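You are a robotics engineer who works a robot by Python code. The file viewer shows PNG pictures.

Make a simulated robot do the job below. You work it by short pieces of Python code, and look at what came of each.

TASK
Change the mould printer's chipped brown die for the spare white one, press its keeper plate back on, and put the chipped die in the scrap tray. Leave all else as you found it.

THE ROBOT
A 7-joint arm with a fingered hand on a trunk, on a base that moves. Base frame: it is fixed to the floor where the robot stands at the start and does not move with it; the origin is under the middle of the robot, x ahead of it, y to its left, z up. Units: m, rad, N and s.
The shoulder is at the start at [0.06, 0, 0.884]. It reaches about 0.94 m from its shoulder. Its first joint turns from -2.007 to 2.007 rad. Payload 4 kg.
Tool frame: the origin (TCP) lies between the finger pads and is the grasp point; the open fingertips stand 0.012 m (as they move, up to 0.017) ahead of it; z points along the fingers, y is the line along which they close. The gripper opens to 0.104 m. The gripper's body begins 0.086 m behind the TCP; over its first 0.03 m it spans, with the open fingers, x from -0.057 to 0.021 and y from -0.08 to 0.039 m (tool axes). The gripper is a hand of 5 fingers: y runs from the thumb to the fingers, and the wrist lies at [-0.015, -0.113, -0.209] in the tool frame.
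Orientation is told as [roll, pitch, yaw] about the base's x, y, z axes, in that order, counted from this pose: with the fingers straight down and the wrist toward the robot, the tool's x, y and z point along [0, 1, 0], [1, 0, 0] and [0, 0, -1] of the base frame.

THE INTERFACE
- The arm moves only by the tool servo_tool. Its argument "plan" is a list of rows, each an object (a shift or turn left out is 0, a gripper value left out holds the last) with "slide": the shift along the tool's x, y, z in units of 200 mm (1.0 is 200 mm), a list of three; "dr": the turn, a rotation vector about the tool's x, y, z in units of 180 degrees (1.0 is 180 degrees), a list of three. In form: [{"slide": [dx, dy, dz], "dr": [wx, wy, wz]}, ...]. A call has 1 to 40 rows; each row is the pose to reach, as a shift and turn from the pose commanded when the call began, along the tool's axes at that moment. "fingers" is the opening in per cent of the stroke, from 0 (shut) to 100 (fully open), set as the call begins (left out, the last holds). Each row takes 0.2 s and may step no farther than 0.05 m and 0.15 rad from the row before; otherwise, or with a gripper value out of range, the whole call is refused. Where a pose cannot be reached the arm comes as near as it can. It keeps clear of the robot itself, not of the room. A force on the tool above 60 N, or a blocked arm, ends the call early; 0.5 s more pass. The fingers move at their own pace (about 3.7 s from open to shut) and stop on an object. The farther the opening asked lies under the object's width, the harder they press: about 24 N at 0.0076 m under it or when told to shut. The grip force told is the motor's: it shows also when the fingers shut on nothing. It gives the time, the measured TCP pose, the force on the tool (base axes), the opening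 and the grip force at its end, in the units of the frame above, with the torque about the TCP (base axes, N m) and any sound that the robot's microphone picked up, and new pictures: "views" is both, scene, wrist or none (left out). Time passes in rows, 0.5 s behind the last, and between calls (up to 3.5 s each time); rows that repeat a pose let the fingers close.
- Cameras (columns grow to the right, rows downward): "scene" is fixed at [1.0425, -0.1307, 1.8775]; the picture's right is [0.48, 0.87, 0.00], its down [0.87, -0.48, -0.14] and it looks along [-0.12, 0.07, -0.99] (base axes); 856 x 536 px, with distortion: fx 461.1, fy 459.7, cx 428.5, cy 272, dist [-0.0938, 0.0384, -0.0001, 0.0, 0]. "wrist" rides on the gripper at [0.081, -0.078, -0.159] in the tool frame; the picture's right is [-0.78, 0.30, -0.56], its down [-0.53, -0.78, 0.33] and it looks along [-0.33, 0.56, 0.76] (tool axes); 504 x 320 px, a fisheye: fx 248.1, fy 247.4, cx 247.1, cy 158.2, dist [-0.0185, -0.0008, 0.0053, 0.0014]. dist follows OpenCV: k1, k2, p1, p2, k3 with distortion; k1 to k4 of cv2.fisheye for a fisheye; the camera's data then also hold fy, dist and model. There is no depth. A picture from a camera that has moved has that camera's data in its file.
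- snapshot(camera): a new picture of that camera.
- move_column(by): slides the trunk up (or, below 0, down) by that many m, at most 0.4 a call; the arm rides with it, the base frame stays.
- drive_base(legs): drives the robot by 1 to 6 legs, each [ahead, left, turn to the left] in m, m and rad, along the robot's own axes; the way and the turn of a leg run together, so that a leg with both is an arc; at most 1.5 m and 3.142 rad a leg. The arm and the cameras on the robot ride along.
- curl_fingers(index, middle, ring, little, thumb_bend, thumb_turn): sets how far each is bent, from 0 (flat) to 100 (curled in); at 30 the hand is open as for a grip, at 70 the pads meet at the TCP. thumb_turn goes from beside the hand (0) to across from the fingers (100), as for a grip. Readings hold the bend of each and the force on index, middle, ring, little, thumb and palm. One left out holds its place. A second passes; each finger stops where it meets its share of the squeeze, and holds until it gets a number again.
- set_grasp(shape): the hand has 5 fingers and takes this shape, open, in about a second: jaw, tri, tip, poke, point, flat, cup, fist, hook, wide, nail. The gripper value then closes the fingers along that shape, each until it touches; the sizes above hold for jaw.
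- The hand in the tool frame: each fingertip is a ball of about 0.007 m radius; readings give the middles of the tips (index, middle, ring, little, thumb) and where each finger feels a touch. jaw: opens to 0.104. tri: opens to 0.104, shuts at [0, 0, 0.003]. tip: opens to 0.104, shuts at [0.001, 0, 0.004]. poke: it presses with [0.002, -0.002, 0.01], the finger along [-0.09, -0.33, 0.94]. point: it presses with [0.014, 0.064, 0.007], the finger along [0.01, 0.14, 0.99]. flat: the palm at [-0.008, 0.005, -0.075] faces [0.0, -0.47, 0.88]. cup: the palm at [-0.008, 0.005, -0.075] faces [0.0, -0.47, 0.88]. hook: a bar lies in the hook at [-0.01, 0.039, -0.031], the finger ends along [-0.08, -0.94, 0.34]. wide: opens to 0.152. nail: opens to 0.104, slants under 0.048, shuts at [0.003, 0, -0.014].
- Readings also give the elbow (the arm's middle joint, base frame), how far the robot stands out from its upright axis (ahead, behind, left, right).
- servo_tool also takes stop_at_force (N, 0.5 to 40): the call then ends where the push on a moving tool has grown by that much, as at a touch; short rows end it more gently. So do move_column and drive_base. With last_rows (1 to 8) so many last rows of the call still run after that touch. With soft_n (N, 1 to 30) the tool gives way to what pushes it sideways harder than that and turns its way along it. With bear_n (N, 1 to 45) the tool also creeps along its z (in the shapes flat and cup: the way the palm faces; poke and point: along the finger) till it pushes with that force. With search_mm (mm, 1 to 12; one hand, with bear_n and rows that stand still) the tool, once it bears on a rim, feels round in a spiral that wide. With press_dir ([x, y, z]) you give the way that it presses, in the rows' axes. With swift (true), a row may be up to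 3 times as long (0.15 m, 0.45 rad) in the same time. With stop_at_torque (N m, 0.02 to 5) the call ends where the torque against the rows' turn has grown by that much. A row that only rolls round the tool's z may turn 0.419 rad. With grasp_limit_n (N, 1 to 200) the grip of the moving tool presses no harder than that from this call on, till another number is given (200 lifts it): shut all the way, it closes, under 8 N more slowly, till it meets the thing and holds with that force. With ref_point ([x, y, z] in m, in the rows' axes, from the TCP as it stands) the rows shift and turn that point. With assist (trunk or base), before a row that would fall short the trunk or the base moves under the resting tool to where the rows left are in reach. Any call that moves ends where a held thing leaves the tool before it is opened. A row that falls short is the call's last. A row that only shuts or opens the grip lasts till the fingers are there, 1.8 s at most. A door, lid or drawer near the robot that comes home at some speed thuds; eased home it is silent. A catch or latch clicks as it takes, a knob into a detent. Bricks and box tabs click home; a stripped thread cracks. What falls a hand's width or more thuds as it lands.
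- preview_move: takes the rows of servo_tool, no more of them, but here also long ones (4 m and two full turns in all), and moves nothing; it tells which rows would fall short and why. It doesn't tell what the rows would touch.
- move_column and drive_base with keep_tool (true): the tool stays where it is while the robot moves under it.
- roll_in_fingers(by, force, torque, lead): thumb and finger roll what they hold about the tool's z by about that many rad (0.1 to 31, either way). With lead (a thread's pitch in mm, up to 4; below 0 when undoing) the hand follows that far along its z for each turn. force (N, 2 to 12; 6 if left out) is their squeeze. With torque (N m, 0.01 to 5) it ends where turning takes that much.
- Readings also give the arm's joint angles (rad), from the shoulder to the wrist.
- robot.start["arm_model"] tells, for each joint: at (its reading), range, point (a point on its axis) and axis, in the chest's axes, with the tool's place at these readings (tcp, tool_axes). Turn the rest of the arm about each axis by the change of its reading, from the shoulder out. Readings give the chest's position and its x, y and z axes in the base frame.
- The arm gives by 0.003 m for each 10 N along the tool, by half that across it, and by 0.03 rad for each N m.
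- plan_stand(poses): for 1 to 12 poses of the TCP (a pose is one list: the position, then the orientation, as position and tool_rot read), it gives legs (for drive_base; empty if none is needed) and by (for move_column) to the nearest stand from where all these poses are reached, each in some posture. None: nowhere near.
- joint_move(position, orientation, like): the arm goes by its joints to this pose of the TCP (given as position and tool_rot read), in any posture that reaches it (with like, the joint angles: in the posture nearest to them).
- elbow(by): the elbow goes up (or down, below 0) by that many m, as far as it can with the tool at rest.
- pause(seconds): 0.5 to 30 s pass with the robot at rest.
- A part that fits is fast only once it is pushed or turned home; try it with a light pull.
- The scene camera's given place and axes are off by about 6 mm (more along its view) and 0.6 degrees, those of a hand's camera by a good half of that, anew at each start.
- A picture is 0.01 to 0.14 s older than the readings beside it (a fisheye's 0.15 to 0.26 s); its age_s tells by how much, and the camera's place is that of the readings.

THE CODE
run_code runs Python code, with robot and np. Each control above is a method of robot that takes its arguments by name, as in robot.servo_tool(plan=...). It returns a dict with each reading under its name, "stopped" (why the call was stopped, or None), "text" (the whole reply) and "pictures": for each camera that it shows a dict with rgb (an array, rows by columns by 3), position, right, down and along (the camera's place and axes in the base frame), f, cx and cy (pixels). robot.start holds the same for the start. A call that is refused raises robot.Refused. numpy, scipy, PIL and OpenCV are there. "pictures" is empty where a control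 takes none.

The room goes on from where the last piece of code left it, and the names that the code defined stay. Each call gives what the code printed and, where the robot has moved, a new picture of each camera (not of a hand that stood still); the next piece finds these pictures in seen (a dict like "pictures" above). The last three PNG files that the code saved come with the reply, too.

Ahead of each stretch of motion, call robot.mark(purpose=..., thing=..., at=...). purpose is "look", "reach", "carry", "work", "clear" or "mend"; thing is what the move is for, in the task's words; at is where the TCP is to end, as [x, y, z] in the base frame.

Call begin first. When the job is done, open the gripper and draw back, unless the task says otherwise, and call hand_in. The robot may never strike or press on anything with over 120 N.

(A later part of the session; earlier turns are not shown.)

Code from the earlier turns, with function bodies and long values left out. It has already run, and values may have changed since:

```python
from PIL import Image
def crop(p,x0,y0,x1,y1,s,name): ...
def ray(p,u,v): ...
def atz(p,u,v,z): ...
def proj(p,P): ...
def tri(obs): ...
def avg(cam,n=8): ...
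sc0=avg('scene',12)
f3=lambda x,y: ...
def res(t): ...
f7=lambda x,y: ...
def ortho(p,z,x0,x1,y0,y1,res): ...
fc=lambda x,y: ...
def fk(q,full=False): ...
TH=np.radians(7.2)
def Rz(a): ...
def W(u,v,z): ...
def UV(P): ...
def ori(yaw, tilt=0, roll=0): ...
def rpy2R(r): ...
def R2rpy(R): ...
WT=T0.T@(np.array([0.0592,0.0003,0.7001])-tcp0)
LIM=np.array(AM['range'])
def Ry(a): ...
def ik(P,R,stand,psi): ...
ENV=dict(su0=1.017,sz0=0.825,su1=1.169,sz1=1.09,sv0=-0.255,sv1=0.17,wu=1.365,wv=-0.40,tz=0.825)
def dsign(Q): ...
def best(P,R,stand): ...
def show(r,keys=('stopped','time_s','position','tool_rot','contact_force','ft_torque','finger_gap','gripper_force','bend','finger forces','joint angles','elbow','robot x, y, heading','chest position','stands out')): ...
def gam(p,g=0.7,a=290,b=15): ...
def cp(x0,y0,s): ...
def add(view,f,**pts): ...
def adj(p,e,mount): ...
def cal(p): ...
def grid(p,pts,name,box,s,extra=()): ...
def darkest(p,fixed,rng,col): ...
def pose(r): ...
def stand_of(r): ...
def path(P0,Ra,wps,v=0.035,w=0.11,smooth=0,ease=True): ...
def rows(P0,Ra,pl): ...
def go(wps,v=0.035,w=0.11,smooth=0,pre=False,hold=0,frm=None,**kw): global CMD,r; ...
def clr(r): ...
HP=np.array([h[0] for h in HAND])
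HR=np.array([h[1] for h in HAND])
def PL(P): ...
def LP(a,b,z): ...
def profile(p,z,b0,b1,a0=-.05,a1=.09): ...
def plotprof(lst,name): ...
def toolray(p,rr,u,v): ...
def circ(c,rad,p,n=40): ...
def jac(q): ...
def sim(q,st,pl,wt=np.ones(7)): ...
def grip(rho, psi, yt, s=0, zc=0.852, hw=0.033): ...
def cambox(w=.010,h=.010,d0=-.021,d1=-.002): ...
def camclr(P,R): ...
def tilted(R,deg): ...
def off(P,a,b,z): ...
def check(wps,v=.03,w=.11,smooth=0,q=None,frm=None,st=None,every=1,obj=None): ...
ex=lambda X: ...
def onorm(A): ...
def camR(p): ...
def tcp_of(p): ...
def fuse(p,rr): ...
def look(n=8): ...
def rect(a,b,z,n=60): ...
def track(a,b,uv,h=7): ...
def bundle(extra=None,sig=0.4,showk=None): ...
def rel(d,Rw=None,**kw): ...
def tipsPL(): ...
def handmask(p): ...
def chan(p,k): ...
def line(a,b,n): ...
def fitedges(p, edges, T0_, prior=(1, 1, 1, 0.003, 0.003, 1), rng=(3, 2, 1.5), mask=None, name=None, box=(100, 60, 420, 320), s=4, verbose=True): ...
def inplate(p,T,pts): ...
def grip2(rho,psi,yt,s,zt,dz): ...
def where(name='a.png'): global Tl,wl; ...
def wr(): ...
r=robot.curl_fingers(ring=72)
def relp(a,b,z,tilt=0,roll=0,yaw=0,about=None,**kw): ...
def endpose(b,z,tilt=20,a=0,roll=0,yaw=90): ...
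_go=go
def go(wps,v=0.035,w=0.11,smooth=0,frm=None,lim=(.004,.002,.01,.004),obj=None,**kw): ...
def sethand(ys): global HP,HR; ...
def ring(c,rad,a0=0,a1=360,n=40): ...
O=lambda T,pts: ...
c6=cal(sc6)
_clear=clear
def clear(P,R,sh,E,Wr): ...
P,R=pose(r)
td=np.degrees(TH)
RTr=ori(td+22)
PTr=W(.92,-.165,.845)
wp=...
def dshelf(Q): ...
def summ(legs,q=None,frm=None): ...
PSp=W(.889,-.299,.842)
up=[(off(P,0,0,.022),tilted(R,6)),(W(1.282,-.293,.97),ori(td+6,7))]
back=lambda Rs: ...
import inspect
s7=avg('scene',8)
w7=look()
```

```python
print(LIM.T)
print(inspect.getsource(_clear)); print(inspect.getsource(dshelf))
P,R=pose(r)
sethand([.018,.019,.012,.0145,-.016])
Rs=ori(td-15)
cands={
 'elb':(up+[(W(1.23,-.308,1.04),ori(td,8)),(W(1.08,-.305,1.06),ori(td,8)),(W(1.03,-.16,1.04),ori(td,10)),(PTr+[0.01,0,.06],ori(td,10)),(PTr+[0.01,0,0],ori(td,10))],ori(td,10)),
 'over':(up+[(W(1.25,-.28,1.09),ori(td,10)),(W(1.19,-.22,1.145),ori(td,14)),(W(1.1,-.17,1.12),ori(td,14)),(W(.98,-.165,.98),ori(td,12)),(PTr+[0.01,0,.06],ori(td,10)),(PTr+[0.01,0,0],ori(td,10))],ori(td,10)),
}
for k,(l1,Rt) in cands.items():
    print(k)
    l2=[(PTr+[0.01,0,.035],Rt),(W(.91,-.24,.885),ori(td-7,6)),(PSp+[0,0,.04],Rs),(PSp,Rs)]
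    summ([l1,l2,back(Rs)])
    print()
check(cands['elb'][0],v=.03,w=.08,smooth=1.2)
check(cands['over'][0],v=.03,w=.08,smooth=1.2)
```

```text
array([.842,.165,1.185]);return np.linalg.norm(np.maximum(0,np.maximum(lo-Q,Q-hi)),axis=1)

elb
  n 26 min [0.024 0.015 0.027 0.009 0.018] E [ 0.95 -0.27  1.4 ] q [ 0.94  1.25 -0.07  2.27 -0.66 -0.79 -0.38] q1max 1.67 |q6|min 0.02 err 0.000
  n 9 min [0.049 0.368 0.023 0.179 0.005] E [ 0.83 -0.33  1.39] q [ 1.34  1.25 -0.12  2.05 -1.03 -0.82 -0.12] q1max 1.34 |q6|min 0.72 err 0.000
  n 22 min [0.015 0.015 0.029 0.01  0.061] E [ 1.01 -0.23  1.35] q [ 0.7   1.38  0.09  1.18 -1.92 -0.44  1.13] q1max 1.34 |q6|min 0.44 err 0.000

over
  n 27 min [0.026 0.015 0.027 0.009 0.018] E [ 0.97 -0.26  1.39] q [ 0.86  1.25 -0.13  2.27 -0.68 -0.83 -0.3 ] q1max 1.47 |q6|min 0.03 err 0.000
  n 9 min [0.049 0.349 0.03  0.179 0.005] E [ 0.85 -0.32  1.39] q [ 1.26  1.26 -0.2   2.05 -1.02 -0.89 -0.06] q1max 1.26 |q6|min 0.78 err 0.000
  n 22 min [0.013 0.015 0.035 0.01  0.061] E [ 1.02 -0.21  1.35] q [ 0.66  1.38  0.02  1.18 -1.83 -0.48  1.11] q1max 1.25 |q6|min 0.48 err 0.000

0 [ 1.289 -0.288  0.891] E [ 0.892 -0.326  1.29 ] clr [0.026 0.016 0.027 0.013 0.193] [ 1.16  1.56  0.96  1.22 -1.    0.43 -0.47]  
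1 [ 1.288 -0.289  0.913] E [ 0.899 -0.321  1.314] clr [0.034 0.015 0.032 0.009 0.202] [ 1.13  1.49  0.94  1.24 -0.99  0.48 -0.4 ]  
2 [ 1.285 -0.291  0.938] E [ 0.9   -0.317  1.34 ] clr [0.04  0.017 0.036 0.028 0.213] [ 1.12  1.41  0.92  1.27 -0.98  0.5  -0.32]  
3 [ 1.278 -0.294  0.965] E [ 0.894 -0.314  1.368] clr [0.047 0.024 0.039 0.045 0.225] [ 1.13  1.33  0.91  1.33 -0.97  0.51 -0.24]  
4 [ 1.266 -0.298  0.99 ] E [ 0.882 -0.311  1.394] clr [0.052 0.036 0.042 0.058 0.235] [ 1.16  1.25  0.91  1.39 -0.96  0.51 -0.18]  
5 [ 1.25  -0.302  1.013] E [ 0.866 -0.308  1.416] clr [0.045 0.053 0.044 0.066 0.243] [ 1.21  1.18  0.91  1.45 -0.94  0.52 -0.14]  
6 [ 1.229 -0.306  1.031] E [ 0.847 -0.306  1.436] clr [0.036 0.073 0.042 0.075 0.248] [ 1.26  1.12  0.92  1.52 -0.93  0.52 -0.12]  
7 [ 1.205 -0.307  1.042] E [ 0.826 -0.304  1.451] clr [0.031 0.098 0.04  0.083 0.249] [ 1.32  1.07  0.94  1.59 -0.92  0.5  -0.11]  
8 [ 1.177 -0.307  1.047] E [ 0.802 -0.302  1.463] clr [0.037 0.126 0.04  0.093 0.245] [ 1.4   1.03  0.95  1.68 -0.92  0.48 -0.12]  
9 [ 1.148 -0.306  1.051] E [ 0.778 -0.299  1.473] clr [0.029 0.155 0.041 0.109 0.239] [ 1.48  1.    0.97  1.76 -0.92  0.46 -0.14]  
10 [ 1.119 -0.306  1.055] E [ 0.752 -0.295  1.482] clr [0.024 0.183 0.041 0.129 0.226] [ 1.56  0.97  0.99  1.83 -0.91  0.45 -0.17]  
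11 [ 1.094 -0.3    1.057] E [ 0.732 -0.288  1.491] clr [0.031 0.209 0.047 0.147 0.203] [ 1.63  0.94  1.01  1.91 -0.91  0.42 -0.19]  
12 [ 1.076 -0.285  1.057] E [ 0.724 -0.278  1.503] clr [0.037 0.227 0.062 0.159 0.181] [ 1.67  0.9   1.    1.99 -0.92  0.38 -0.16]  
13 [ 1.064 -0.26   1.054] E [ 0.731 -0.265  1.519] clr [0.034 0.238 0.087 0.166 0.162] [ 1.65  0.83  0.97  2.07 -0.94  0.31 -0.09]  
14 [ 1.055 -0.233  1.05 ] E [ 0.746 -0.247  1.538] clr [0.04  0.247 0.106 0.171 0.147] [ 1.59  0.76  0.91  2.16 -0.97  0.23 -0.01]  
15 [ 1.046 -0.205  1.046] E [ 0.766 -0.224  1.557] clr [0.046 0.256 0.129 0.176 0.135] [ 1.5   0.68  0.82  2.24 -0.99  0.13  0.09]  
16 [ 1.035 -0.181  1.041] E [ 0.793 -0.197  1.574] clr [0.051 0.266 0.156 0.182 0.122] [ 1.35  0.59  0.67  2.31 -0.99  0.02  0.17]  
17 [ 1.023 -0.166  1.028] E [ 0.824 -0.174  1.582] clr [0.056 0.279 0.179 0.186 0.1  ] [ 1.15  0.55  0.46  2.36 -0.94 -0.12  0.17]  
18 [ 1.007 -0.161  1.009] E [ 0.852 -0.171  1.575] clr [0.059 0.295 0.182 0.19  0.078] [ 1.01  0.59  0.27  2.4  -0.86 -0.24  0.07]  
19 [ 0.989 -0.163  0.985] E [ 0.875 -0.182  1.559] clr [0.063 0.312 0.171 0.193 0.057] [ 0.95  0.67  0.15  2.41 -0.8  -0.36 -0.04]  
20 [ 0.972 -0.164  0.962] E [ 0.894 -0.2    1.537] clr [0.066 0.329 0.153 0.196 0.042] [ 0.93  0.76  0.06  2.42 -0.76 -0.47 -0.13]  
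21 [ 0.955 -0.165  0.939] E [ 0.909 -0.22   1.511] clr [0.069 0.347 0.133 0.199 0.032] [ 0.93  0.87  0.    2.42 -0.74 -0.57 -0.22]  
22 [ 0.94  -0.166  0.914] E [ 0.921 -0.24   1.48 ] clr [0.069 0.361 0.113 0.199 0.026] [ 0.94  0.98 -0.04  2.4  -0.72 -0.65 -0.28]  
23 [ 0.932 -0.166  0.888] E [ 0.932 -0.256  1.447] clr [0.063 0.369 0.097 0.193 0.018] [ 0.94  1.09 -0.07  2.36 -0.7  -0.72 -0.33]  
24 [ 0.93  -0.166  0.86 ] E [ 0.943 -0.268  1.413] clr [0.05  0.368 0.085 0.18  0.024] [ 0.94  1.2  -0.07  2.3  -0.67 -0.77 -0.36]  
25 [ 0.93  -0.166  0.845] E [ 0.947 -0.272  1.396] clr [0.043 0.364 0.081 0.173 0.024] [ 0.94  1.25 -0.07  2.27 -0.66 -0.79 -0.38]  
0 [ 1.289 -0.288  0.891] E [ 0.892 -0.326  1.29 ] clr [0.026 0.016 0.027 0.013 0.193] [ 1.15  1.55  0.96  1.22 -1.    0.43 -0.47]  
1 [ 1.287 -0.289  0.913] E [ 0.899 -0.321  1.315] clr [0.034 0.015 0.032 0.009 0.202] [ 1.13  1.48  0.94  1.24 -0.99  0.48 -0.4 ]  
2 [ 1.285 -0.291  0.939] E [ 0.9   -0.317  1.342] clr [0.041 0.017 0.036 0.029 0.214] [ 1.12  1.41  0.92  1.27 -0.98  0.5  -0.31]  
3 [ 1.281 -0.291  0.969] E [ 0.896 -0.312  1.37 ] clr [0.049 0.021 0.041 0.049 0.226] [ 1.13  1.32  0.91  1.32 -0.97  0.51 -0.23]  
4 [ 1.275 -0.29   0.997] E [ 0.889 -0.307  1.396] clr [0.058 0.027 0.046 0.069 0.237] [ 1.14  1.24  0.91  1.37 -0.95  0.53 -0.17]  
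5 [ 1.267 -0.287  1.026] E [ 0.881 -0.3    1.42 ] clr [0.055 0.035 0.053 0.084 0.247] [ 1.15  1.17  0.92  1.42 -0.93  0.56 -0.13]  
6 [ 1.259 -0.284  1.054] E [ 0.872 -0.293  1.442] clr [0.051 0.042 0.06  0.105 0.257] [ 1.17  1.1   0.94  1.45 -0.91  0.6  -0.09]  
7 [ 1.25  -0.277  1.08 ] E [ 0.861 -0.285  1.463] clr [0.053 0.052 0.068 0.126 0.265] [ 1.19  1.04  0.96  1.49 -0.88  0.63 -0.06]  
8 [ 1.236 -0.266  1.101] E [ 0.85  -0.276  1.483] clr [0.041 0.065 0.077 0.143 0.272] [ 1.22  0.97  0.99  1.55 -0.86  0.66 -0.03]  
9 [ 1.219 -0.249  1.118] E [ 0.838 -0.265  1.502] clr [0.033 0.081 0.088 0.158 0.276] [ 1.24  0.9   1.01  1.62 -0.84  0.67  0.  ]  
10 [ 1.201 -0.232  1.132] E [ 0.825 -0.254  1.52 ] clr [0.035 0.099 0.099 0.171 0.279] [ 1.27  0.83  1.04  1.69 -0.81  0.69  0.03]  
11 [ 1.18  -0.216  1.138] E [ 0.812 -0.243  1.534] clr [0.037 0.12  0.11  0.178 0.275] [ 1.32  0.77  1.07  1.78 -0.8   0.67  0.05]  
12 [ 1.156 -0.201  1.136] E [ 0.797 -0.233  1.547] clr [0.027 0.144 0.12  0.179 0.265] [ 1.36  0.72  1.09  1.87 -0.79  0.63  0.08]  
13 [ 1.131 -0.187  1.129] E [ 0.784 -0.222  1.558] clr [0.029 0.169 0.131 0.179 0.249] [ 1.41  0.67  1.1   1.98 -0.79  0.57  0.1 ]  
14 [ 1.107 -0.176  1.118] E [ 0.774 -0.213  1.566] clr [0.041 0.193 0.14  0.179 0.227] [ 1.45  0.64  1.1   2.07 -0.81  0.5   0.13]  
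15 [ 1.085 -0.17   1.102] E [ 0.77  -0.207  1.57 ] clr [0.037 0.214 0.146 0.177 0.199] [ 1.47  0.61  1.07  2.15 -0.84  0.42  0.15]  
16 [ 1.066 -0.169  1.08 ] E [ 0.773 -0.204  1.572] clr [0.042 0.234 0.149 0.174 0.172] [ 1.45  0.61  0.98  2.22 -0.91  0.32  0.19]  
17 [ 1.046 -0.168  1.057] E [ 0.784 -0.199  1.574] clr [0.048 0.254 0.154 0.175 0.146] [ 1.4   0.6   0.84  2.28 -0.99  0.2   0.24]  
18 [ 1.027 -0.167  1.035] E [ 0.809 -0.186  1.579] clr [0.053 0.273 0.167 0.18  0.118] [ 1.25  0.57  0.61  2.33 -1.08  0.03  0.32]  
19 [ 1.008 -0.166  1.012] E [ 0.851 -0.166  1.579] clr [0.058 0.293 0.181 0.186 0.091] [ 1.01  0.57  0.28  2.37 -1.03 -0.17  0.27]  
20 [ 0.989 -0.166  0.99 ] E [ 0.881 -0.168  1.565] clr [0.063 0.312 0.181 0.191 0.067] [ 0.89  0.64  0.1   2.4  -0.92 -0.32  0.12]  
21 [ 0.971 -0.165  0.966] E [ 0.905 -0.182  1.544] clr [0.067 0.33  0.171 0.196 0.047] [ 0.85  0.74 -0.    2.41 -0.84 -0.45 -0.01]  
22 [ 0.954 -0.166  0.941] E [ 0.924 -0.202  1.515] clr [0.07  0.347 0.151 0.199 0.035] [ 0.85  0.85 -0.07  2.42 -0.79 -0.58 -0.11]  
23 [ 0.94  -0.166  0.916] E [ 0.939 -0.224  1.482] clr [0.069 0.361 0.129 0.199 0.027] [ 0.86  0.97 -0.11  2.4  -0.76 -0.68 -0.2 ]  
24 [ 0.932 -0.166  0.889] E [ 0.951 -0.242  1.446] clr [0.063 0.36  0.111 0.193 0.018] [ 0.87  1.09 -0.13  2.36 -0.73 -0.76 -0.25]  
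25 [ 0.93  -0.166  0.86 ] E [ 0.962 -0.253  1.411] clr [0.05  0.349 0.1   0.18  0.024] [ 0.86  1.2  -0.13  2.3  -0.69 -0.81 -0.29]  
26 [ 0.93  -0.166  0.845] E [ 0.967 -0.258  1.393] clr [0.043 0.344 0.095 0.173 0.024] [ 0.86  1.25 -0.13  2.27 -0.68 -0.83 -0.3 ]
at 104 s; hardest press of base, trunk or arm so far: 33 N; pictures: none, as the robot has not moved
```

```python
print(LIM.T.round(2))
DIE=np.vstack([ring([-.002,.002,.018],.018,n=13)[0],ring([-.002,.002,-.005],.013,n=13)[0]])
l1=up+[(W(1.255,-.28,1.10),ori(td,10)),(W(1.19,-.225,1.165),ori(td,14)),(W(1.09,-.175,1.13),ori(td,14)),(W(.985,-.165,.98),ori(td,12)),(W(.945,-.165,.915),ori(td,11))]
summ([l1])
check(l1,v=.035,w=.08,smooth=1.5,obj=DIE,every=2)
_go(l1,v=.035,w=.08,smooth=1.5,pre=True);
```

```text
[[-1.95 -0.31 -2.57  0.03 -2.86 -2.01 -3.  ]
 [ 1.95  2.71  2.57  2.65  2.86  2.01  3.  ]]
  n 26 min [0.026 0.015 0.027 0.009 0.03 ] E [ 0.94 -0.22  1.48] q [ 0.84  0.97 -0.1   2.39 -0.74 -0.66 -0.19] q1max 1.54 |q6|min 0.07 err 0.000
0 [ 1.289 -0.288  0.891] E [ 0.892 -0.326  1.29 ] clr [0.026 0.016 0.027 0.013 0.193] [ 1.15  1.55  0.96  1.22 -1.    0.43 -0.47]  obj 0.192 0.055 0.098 zmin 0.872
2 [ 1.284 -0.291  0.946] E [ 0.899 -0.316  1.348] clr [0.042 0.018 0.037 0.031 0.216] [ 1.12  1.39  0.92  1.29 -0.98  0.5  -0.3 ]  obj 0.161 0.061 0.095 zmin 0.926
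4 [ 1.273 -0.289  1.013] E [ 0.886 -0.303  1.408] clr [0.06  0.029 0.05  0.078 0.242] [ 1.14  1.21  0.92  1.39 -0.94  0.55 -0.15]  obj 0.117 0.073 0.097 zmin 0.993
6 [ 1.256 -0.279  1.079] E [ 0.865 -0.287  1.458] clr [0.057 0.045 0.066 0.126 0.265] [ 1.18  1.05  0.97  1.47 -0.88  0.64 -0.07]  obj 0.073 0.090 0.106 zmin 1.058
8 [ 1.225 -0.254  1.13 ] E [ 0.837 -0.265  1.502] clr [0.045 0.076 0.088 0.171 0.282] [ 1.25  0.9   1.03  1.59 -0.82  0.71 -0.02]  obj 0.040 0.123 0.131 zmin 1.109
10 [ 1.177 -0.221  1.153] E [ 0.802 -0.241  1.538] clr [0.049 0.123 0.112 0.193 0.282] [ 1.35  0.76  1.11  1.77 -0.77  0.71  0.02]  obj 0.042 0.170 0.164 zmin 1.131
12 [ 1.121 -0.191  1.139] E [ 0.769 -0.218  1.562] clr [0.044 0.179 0.135 0.193 0.25 ] [ 1.48  0.65  1.15  1.99 -0.76  0.59  0.06]  obj 0.044 0.226 0.194 zmin 1.117
14 [ 1.071 -0.174  1.101] E [ 0.757 -0.205  1.572] clr [0.048 0.229 0.148 0.185 0.187] [ 1.53  0.6   1.09  2.18 -0.83  0.4   0.12]  obj 0.067 0.276 0.211 zmin 1.079
16 [ 1.031 -0.169  1.045] E [ 0.79  -0.194  1.576] clr [0.055 0.269 0.159 0.182 0.127] [ 1.36  0.58  0.74  2.31 -1.03  0.11  0.25]  obj 0.074 0.317 0.216 zmin 1.023
18 [ 0.991 -0.166  0.988] E [ 0.882 -0.169  1.564] clr [0.06  0.309 0.181 0.189 0.068] [ 0.89  0.65  0.11  2.39 -0.91 -0.32  0.11]  obj 0.079 0.356 0.219 zmin 0.966
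20 [ 0.954 -0.165  0.93 ] E [ 0.935 -0.207  1.502] clr [0.064 0.347 0.146 0.193 0.035] [ 0.83  0.9  -0.08  2.4  -0.76 -0.6  -0.14]  obj 0.081 0.393 0.220 zmin 0.908
21 [ 0.945 -0.165  0.915] E [ 0.943 -0.219  1.483] clr [0.064 0.356 0.134 0.193 0.03 ] [ 0.84  0.97 -0.1   2.39 -0.74 -0.66 -0.18]  obj 0.081 0.402 0.220 zmin 0.894
22 every row is in reach
fingertips at the last pose, as now bent (base frame): [[0.973, -0.037, 0.909], [0.977, -0.054, 0.909], [0.973, -0.072, 0.914], [0.98, -0.085, 0.927], [0.941, -0.047, 0.918]]
at 104 s; hardest press of base, trunk or arm so far: 33 N; pictures: scene, wrist
```

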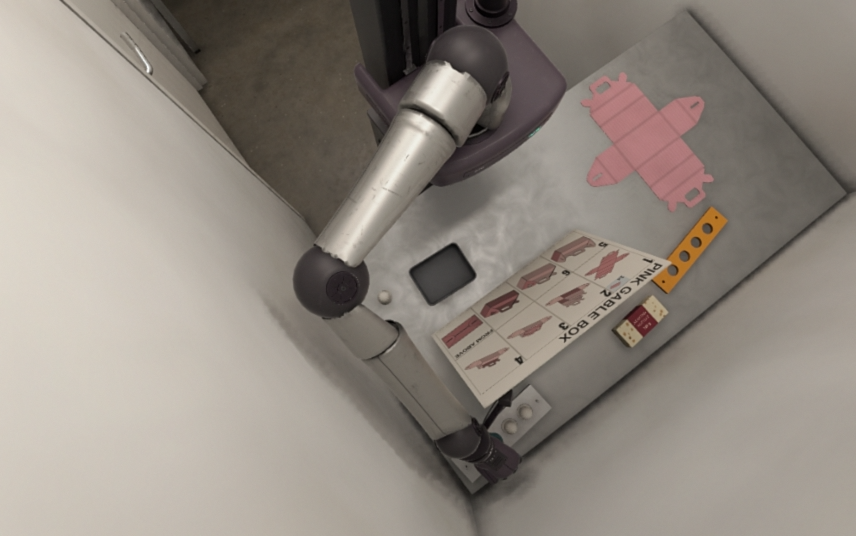

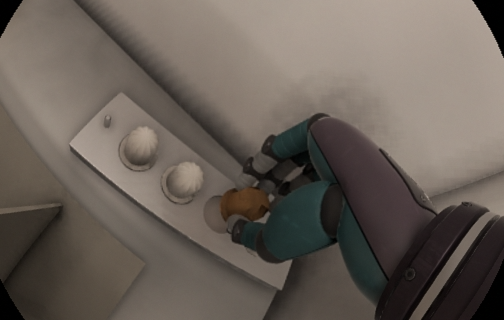

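```python
robot.mark(purpose='carry',thing='chipped brown die',at=[round(float(x),3) for x in W(.925,-.165,.845)])
go(l1,v=.03,w=.08,smooth=1.2,obj=DIE,lim=(.004,.002,.01,.004,.005))
wt1=look();st1=avg('scene',8);rt1=r
Image.fromarray(gam(wt1)).resize((1512,960),Image.BICUBIC).save('w.png')
```

```text
min clearances [0.026 0.015 0.027 0.009 0.03 ] rows 26
obj [0.038 0.055 0.094]
stopped: None | time_s: 110.3 | position: [0.9585, -0.0455, 0.9155] | tool_rot: [-0.005, 0.195, 0.126] | contact_force: [-0.6, 0.1, 0.2] | ft_torque: [0.0, 0.04, -0.01] | finger_gap: 0.02 | gripper_force: 5.6 | bend: [62.0, 61.0, 66.0, 66.0, 63.0, 100.0] | finger forces: [2.8, 2.4, 0.0, 0.0, 4.7, 0.0] | joint angles: [0.81, 0.965, -0.12, 2.395, -0.74, -0.672, -0.169] | elbow: [0.9667, -0.0946, 1.484] | robot x, y, heading: [0.6841, 0.0821, 0.135] | chest position: [0.6842, 0.0802, 1.2831] | stands out: [0.336, 0.276, 0.276, 0.29]
  * touch [[0.0041, 0.014, 0.0038], [-0.0092, 0.0145, 0.004], None, None, [-0.0016, -0.0105, 0.0033]]
  * joints allow a turn about the tool's z of [0.175, -5.236]
  * hardest press of base, trunk or arm so far 33 N
uv [ 0.9452 -0.1653  0.9155] err [ 0.0003 -0.0002  0.0005] [-0.0052  0.0024  0.0013] elbow uv [ 0.9472 -0.215   1.484 ] clear [0.0642 0.3557 0.138  0.1931 0.0293]
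cam-vs-tcp [ 0.0001  0.0004 -0.0001]
at 110 s; hardest press of base, trunk or arm so far: 33 N; pictures: scene, wrist, w.png
```

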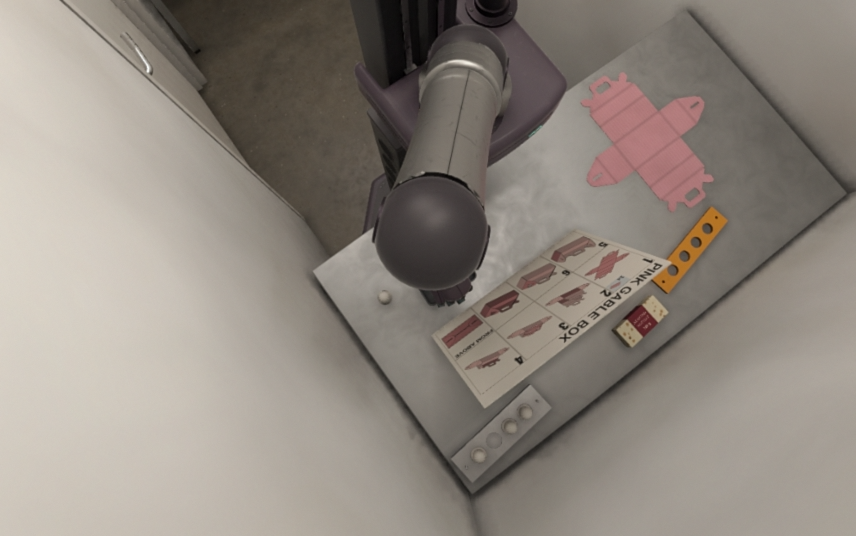

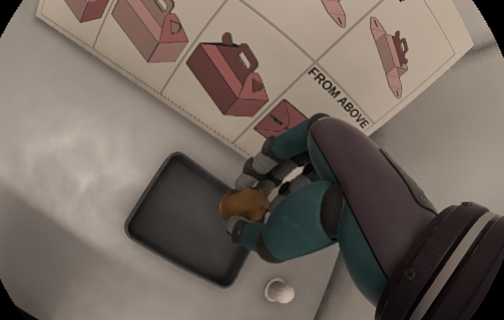

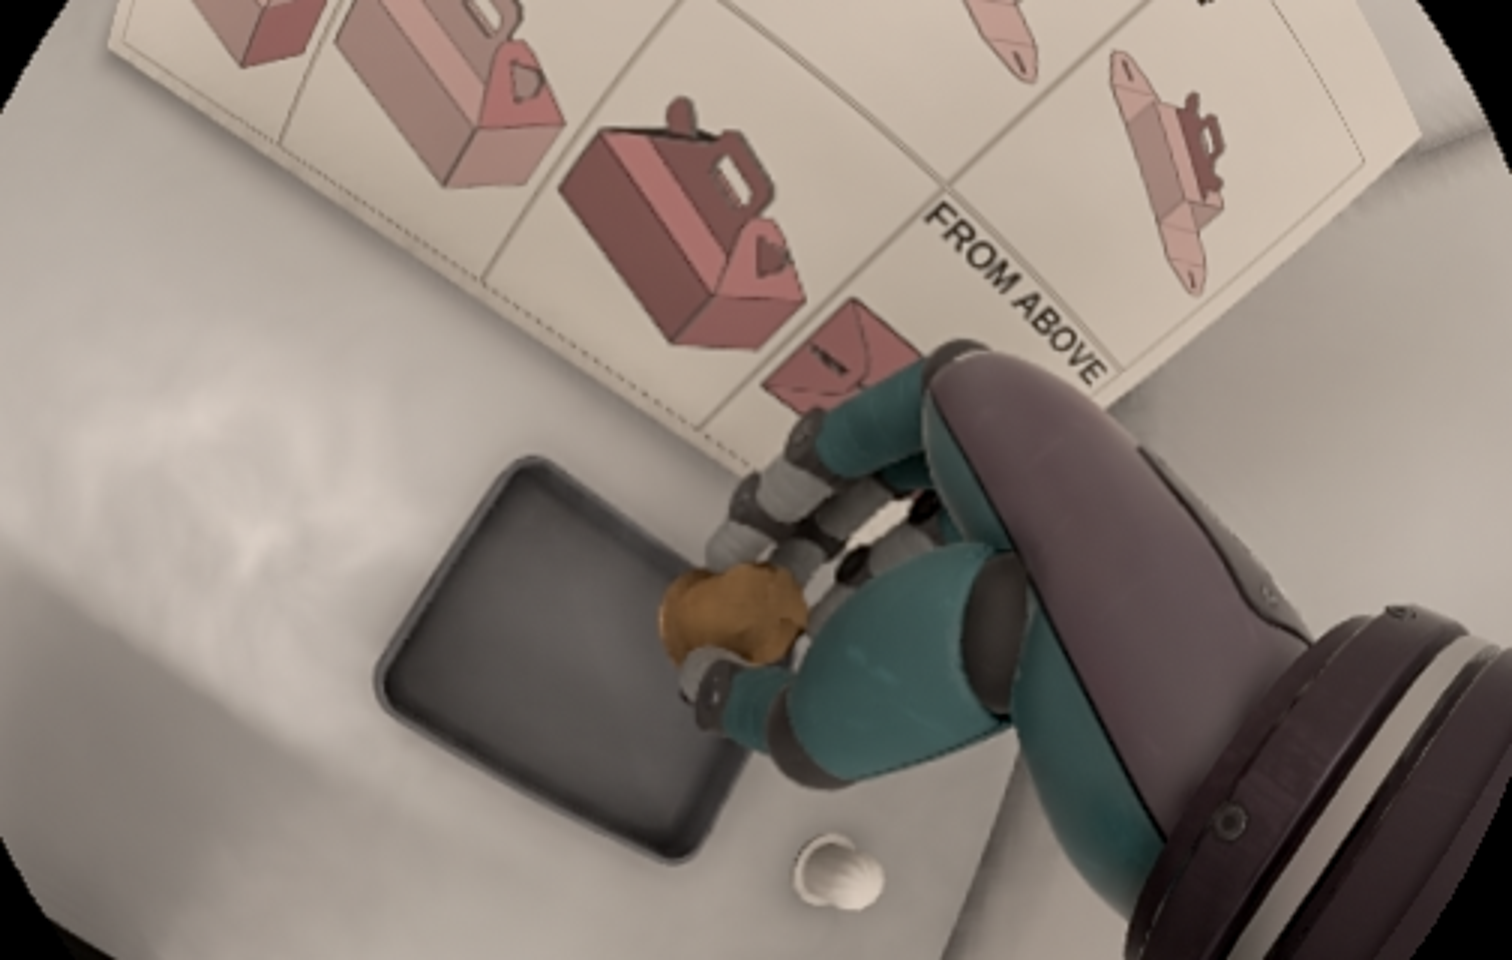

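```python
cw=cal(wt1);cs=cal(st1)
crop(gam(wt1),250,260,310,320,14,'a.png')
crop(gam(st1),364,277,404,317,20,'b.png')
for px in [(520/3,455/3),(375/3,690/3),(685/3,865/3)]:
    print([UV(atz(cw,*px,z)).round(3) for z in (.84,.848)])
for px in [(952/2,552/2),(909/2,486/2),(819/2,545/2),(863/2,611/2)]:
    print([UV(atz(cal(s7),*px,z)).round(3) for z in (.84,.848)])
crop(gam(st1),440,370,570,500,8,'c.png')
```

```text
[array([ 0.973, -0.105,  0.84 ]), array([ 0.971, -0.105,  0.848])]
[array([ 0.881, -0.101,  0.84 ]), array([ 0.882, -0.101,  0.848])]
[array([ 0.872, -0.227,  0.84 ]), array([ 0.873, -0.222,  0.848])]
[array([ 0.974, -0.105,  0.84 ]), array([ 0.974, -0.106,  0.848])]
[array([ 0.884, -0.099,  0.84 ]), array([ 0.885, -0.1  ,  0.848])]
[array([ 0.879, -0.222,  0.84 ]), array([ 0.88 , -0.222,  0.848])]
[array([ 0.968, -0.226,  0.84 ]), array([ 0.969, -0.226,  0.848])]
at 110 s; hardest press of base, trunk or arm so far: 33 N; pictures: a.png, b.png, c.png
```

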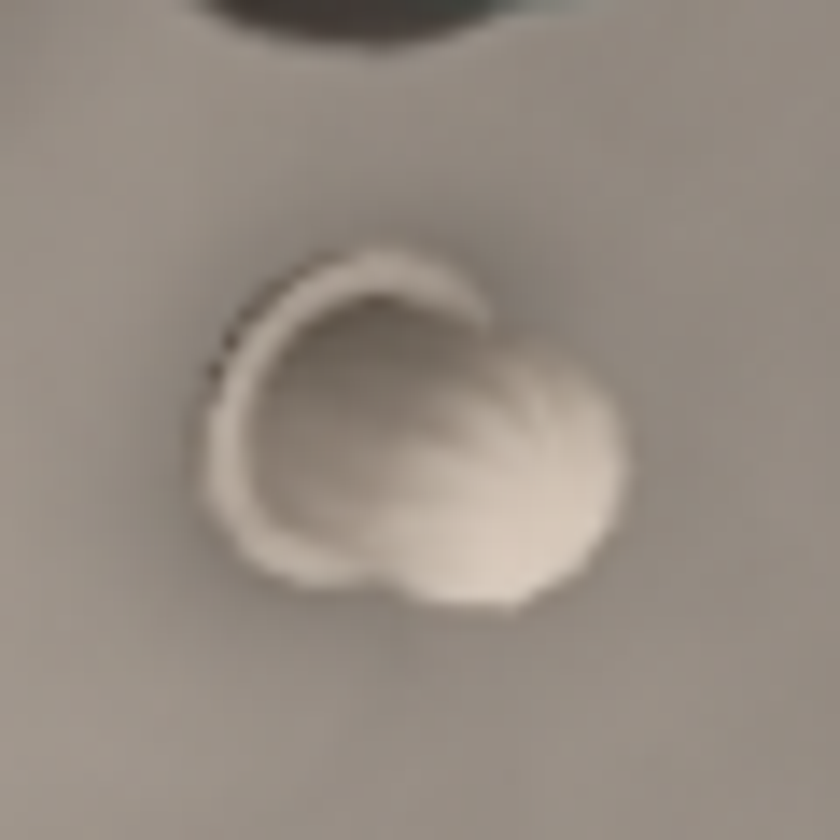

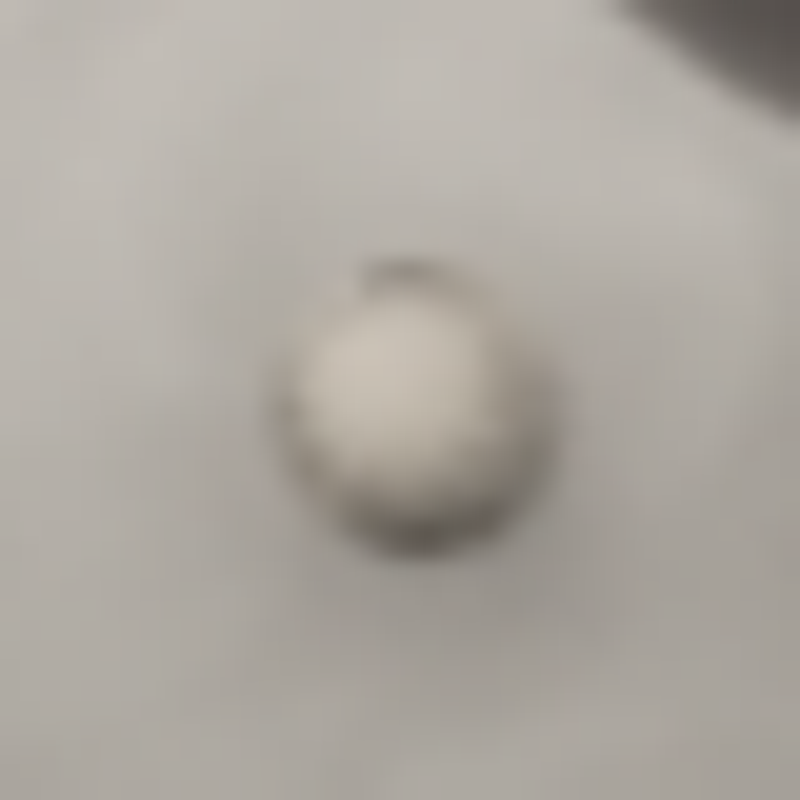

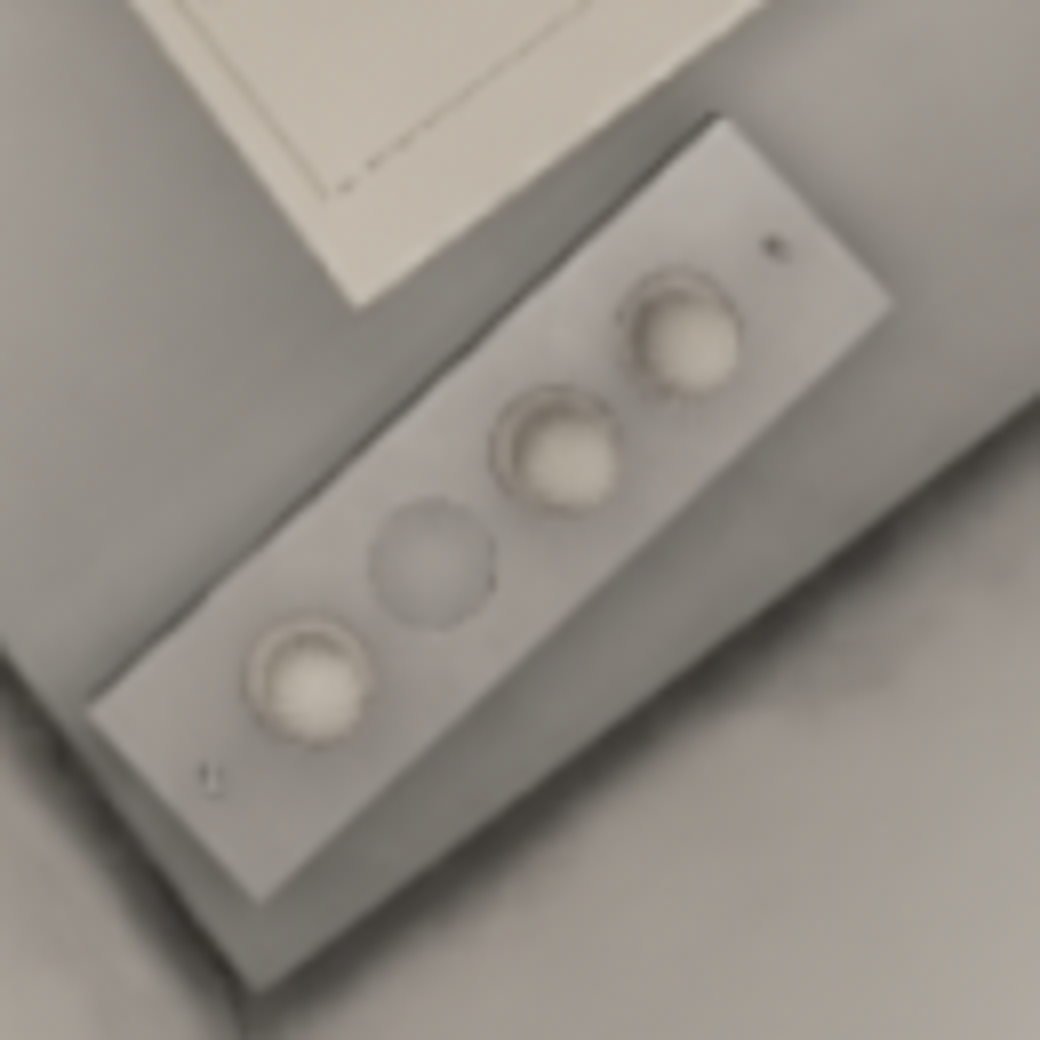

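```python
from scipy.optimize import least_squares
def circ(p,px,z):
    Q=np.array([atz(p,u,v,z)[:2] for u,v in px]);s=least_squares(lambda x:np.linalg.norm(Q-x[:2],axis=1)-x[2],np.r_[Q.mean(0),.017])
    return np.r_[s.x[:2],z],s.x[2],np.abs(s.fun).max()
pxs=[(250+x/14-.5,260+y/14-.5) for x,y in [(385,247),(300,277),(245,340),(210,420),(205,480),(240,550),(320,588),(460,275),(492,320)]]
for z in (.822,.825,.828):
    c,rad,e=circ(cw,pxs,z);print(UV(c).round(4),round(rad,4),round(e,4),UV(atz(cs,364+415/20-.5,277+408/20-.5,z)).round(4))
l2=[(W(.93,-.16,.875),ori(td,8)),(W(.926,-.158,.856),ori(td,6)),(W(.926,-.158,.843),ori(td,6))]
l3=[(W(.93,-.162,.882),ori(td,8)),(W(.915,-.24,.888),ori(td-5,6)),(W(.89,-.299,.875),ori(td-10,0)),(W(.889,-.299,.842),ori(td-10))]
summ([l2,l3])
check(l2+l3,v=.03,w=.08,smooth=1)
_go(l2+l3,v=.03,w=.08,smooth=1,pre=True);
```

```text
[ 0.8882 -0.3045  0.822 ] 0.0174 0.0003 [ 0.888 -0.301  0.822]
[ 0.8883 -0.3019  0.825 ] 0.0172 0.0003 [ 0.8884 -0.3009  0.825 ]
[ 0.8885 -0.2994  0.828 ] 0.017 0.0003 [ 0.8887 -0.3008  0.828 ]
  n 4 min [0.048 0.348 0.087 0.182 0.015] E [ 0.96 -0.27  1.37] q [ 0.89  1.31 -0.15  2.29 -0.7  -0.96 -0.33] q1max 0.89 |q6|min 0.73 err 0.000
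  n 9 min [0.053 0.349 0.034 0.186 0.003] E [ 0.86 -0.32  1.39] q [ 1.23  1.26 -0.24  2.02 -1.11 -0.91 -0.03] q1max 1.23 |q6|min 0.81 err 0.000
0 [ 0.94  -0.163  0.902] E [ 0.953 -0.225  1.463] clr [0.063 0.358 0.128 0.192 0.024] [ 0.82  1.03 -0.13  2.38 -0.73 -0.74 -0.21]  
1 [ 0.931 -0.16   0.874] E [ 0.961 -0.248  1.42 ] clr [0.058 0.35  0.105 0.19  0.015] [ 0.86  1.17 -0.15  2.35 -0.72 -0.86 -0.28]  
2 [ 0.928 -0.159  0.86 ] E [ 0.962 -0.259  1.398] clr [0.055 0.349 0.094 0.188 0.016] [ 0.88  1.24 -0.15  2.32 -0.71 -0.92 -0.31]  
3 [ 0.928 -0.164  0.867] E [ 0.958 -0.256  1.409] clr [0.058 0.353 0.097 0.191 0.016] [ 0.88  1.2  -0.16  2.33 -0.73 -0.89 -0.29]  
4 [ 0.926 -0.18   0.881] E [ 0.944 -0.255  1.432] clr [0.067 0.367 0.098 0.198 0.008] [ 0.91  1.13 -0.17  2.33 -0.8  -0.84 -0.23]  
5 [ 0.921 -0.207  0.885] E [ 0.926 -0.263  1.441] clr [0.074 0.382 0.09  0.205 0.003] [ 0.97  1.1  -0.19  2.29 -0.9  -0.81 -0.16]  
6 [ 0.915 -0.235  0.886] E [ 0.907 -0.274  1.443] clr [0.081 0.39  0.079 0.213 0.012] [ 1.04  1.1  -0.21  2.24 -0.99 -0.8  -0.1 ]  
7 [ 0.905 -0.263  0.883] E [ 0.888 -0.287  1.438] clr [0.091 0.401 0.066 0.222 0.035] [ 1.11  1.11 -0.23  2.18 -1.07 -0.83 -0.05]  
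8 [ 0.896 -0.286  0.874] E [ 0.871 -0.301  1.425] clr [0.104 0.413 0.052 0.229 0.057] [ 1.18  1.15 -0.24  2.12 -1.12 -0.87 -0.02]  
9 [ 0.889 -0.299  0.857] E [ 0.862 -0.314  1.404] clr [0.105 0.42  0.039 0.227 0.076] [ 1.22  1.22 -0.24  2.05 -1.13 -0.9  -0.02]  
10 [ 0.889 -0.299  0.842] E [ 0.862 -0.319  1.389] clr [0.099 0.42  0.034 0.22  0.083] [ 1.23  1.26 -0.24  2.02 -1.11 -0.91 -0.03]  
11 every row is in reach
fingertips at the last pose, as now bent (base frame): [[0.935, -0.18, 0.839], [0.936, -0.197, 0.839], [0.928, -0.213, 0.843], [0.931, -0.228, 0.856], [0.901, -0.184, 0.84]]
at 110 s; hardest press of base, trunk or arm so far: 33 N; pictures: scene, wrist
```

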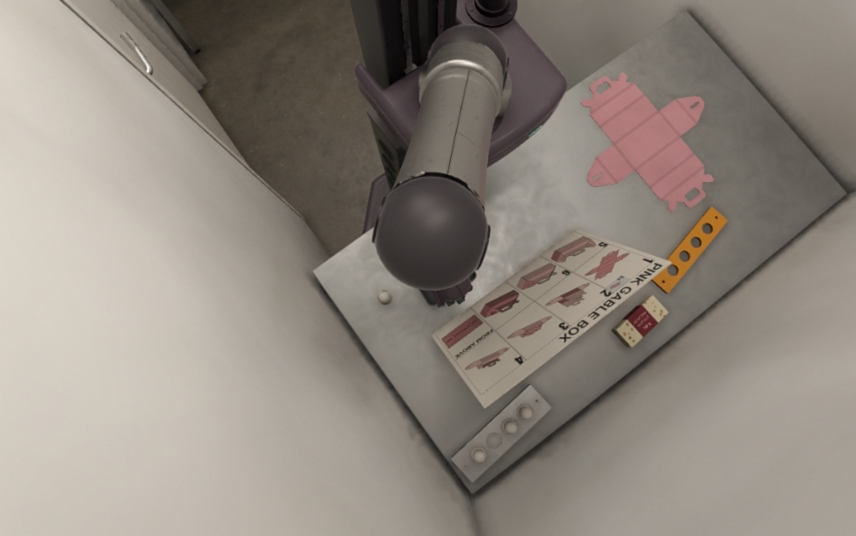

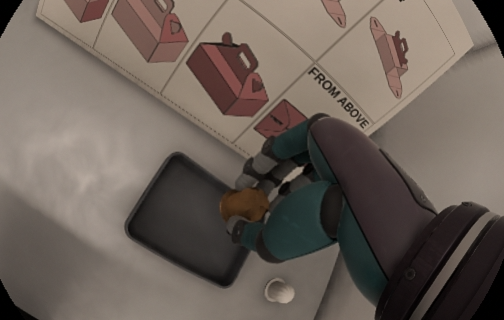

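```python
L5=(.004,.002,.01,.004,.005)
go([(W(.932,-.16,.878),ori(td,9)),(W(.927,-.158,.852),ori(td,6))],v=.025,w=.06,smooth=1,lim=L5)
go([(W(.927,-.158,.835),ori(td,5))],v=.003,w=.02,frm=CMD,lim=L5,stop_at_force=2)
print(r['text'])
wt2=look();rt2=r
Image.fromarray(gam(wt2)).resize((1512,960),Image.BICUBIC).save('w.png')
```

```text
min clearances [0.052 0.348 0.09  0.186 0.015] rows 4
stopped: None | time_s: 111.6 | position: [0.9388, -0.0381, 0.8528] | tool_rot: [0.004, 0.104, 0.128] | contact_force: [0.0, 0.8, 0.2] | ft_torque: [0.02, 0.03, 0.0] | finger_gap: 0.0205 | gripper_force: 6.0 | bend: [62.0, 61.0, 66.0, 66.0, 63.0, 100.0] | finger forces: [2.8, 2.1, 0.0, 0.1, 4.6, 0.0] | joint angles: [0.88, 1.279, -0.152, 2.311, -0.709, -0.955, -0.325] | elbow: [0.987, -0.1427, 1.3868] | robot x, y, heading: [0.6841, 0.0821, 0.135] | chest position: [0.6842, 0.08, 1.2832] | stands out: [0.355, 0.276, 0.276, 0.338]
  * touch [[0.0049, 0.0131, 0.004], [-0.0088, 0.0122, 0.0043], None, None, [-0.0005, -0.011, 0.0028]]
  * joints allow a turn about the tool's z of [0.175, -5.236]
  * hardest press of base, trunk or arm so far 33 N
uv [ 0.9266 -0.1555  0.8528] err [-0.0007  0.0025  0.0008] [ 0.004  -0.0002  0.0019] elbow uv [ 0.9613 -0.2653  1.3868] clear [0.0528 0.3497 0.0877 0.1864 0.0135]
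min clearances [0.044 0.348 0.082 0.179 0.015] rows 7
stopped: stopped in row 7: the force on the tool changed by as much as was asked; the commanded pose now lies on the row's line, as far along as the tool got | time_s: 113.4 | position: [0.9381, -0.0393, 0.842] | tool_rot: [0.001, 0.092, 0.127] | contact_force: [0.0, 0.5, -0.9] | ft_torque: [0.04, 0.05, -0.02] | finger_gap: 0.0182 | gripper_force: 7.5 | bend: [62.0, 61.0, 66.0, 66.0, 64.0, 100.0] | finger forces: [2.8, 3.2, 0.0, 0.0, 6.0, 0.0] | joint angles: [0.888, 1.323, -0.152, 2.286, -0.707, -0.983, -0.339] | elbow: [0.9897, -0.1467, 1.3659] | robot x, y, heading: [0.6841, 0.0821, 0.135] | chest position: [0.6842, 0.08, 1.2831] | stands out: [0.355, 0.276, 0.276, 0.344]
  * touch [[0.0048, 0.013, 0.0038], [-0.0083, 0.0136, 0.0038], None, None, [-0.0015, -0.0113, 0.0028]]
  * joints allow a turn about the tool's z of [0.175, -5.236]
  * hardest press of base, trunk or arm so far 33 N
  * stopped in row 7 the force on the tool changed by as much as was asked; the commanded pose now lies on the row's line, as far along as the tool got
uv [ 0.9258 -0.1566  0.842 ] err [-0.0014  0.0013  0.007 ] [0.0004 0.0048 0.0012] elbow uv [ 0.9635 -0.2696  1.3659] clear [0.0487 0.3475 0.0834 0.1828 0.0147]
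time_s: 113.4
position: [0.9381, -0.0393, 0.842]
tool_rot: [0.001, 0.092, 0.127]
contact_force: [0.0, 0.5, -0.9]
ft_torque: [0.04, 0.05, -0.02]
finger_gap: 0.0182
gripper_force: 7.5
shape: jaw
bend: [62.0, 61.0, 66.0, 66.0, 64.0, 100.0]
finger forces: [2.8, 3.2, 0.0, 0.0, 6.0, 0.0]
fingertips: [[0.0057, 0.0179, 0.0042], [-0.0108, 0.0185, 0.0042], [-0.0284, 0.0119, 0.0], [-0.042, 0.0145, -0.0129], [-0.0016, -0.0167, 0.0028]]
touch: [[0.0048, 0.013, 0.0038], [-0.0083, 0.0136, 0.0038], -, -, [-0.0015, -0.0113, 0.0028]]
joint angles: [0.888, 1.323, -0.152, 2.286, -0.707, -0.983, -0.339]
elbow: [0.9897, -0.1467, 1.3659]
joints allow a turn about the tool's z of: [0.175, -5.236]
trunk travel left (down, up): [-0.864, 0.126]
robot x, y, heading: [0.6841, 0.0821, 0.135]
stands out: [0.355, 0.276, 0.276, 0.344]
chest position: [0.6842, 0.08, 1.2831]
chest axes: [[0.9915, 0.1305, -0.0009], [-0.1305, 0.9915, 0.0005], [0.001, -0.0004, 1.0]]
hardest press of base, trunk or arm so far: 33 N
stopped in row 7: the force on the tool changed by as much as was asked; the commanded pose now lies on the row's line, as far along as the tool got
cam-vs-tcp [ 0.0009  0.0001 -0.0009]
at 113 s; hardest press of base, trunk or arm so far: 33 N; pictures: scene, wrist, w.png
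```

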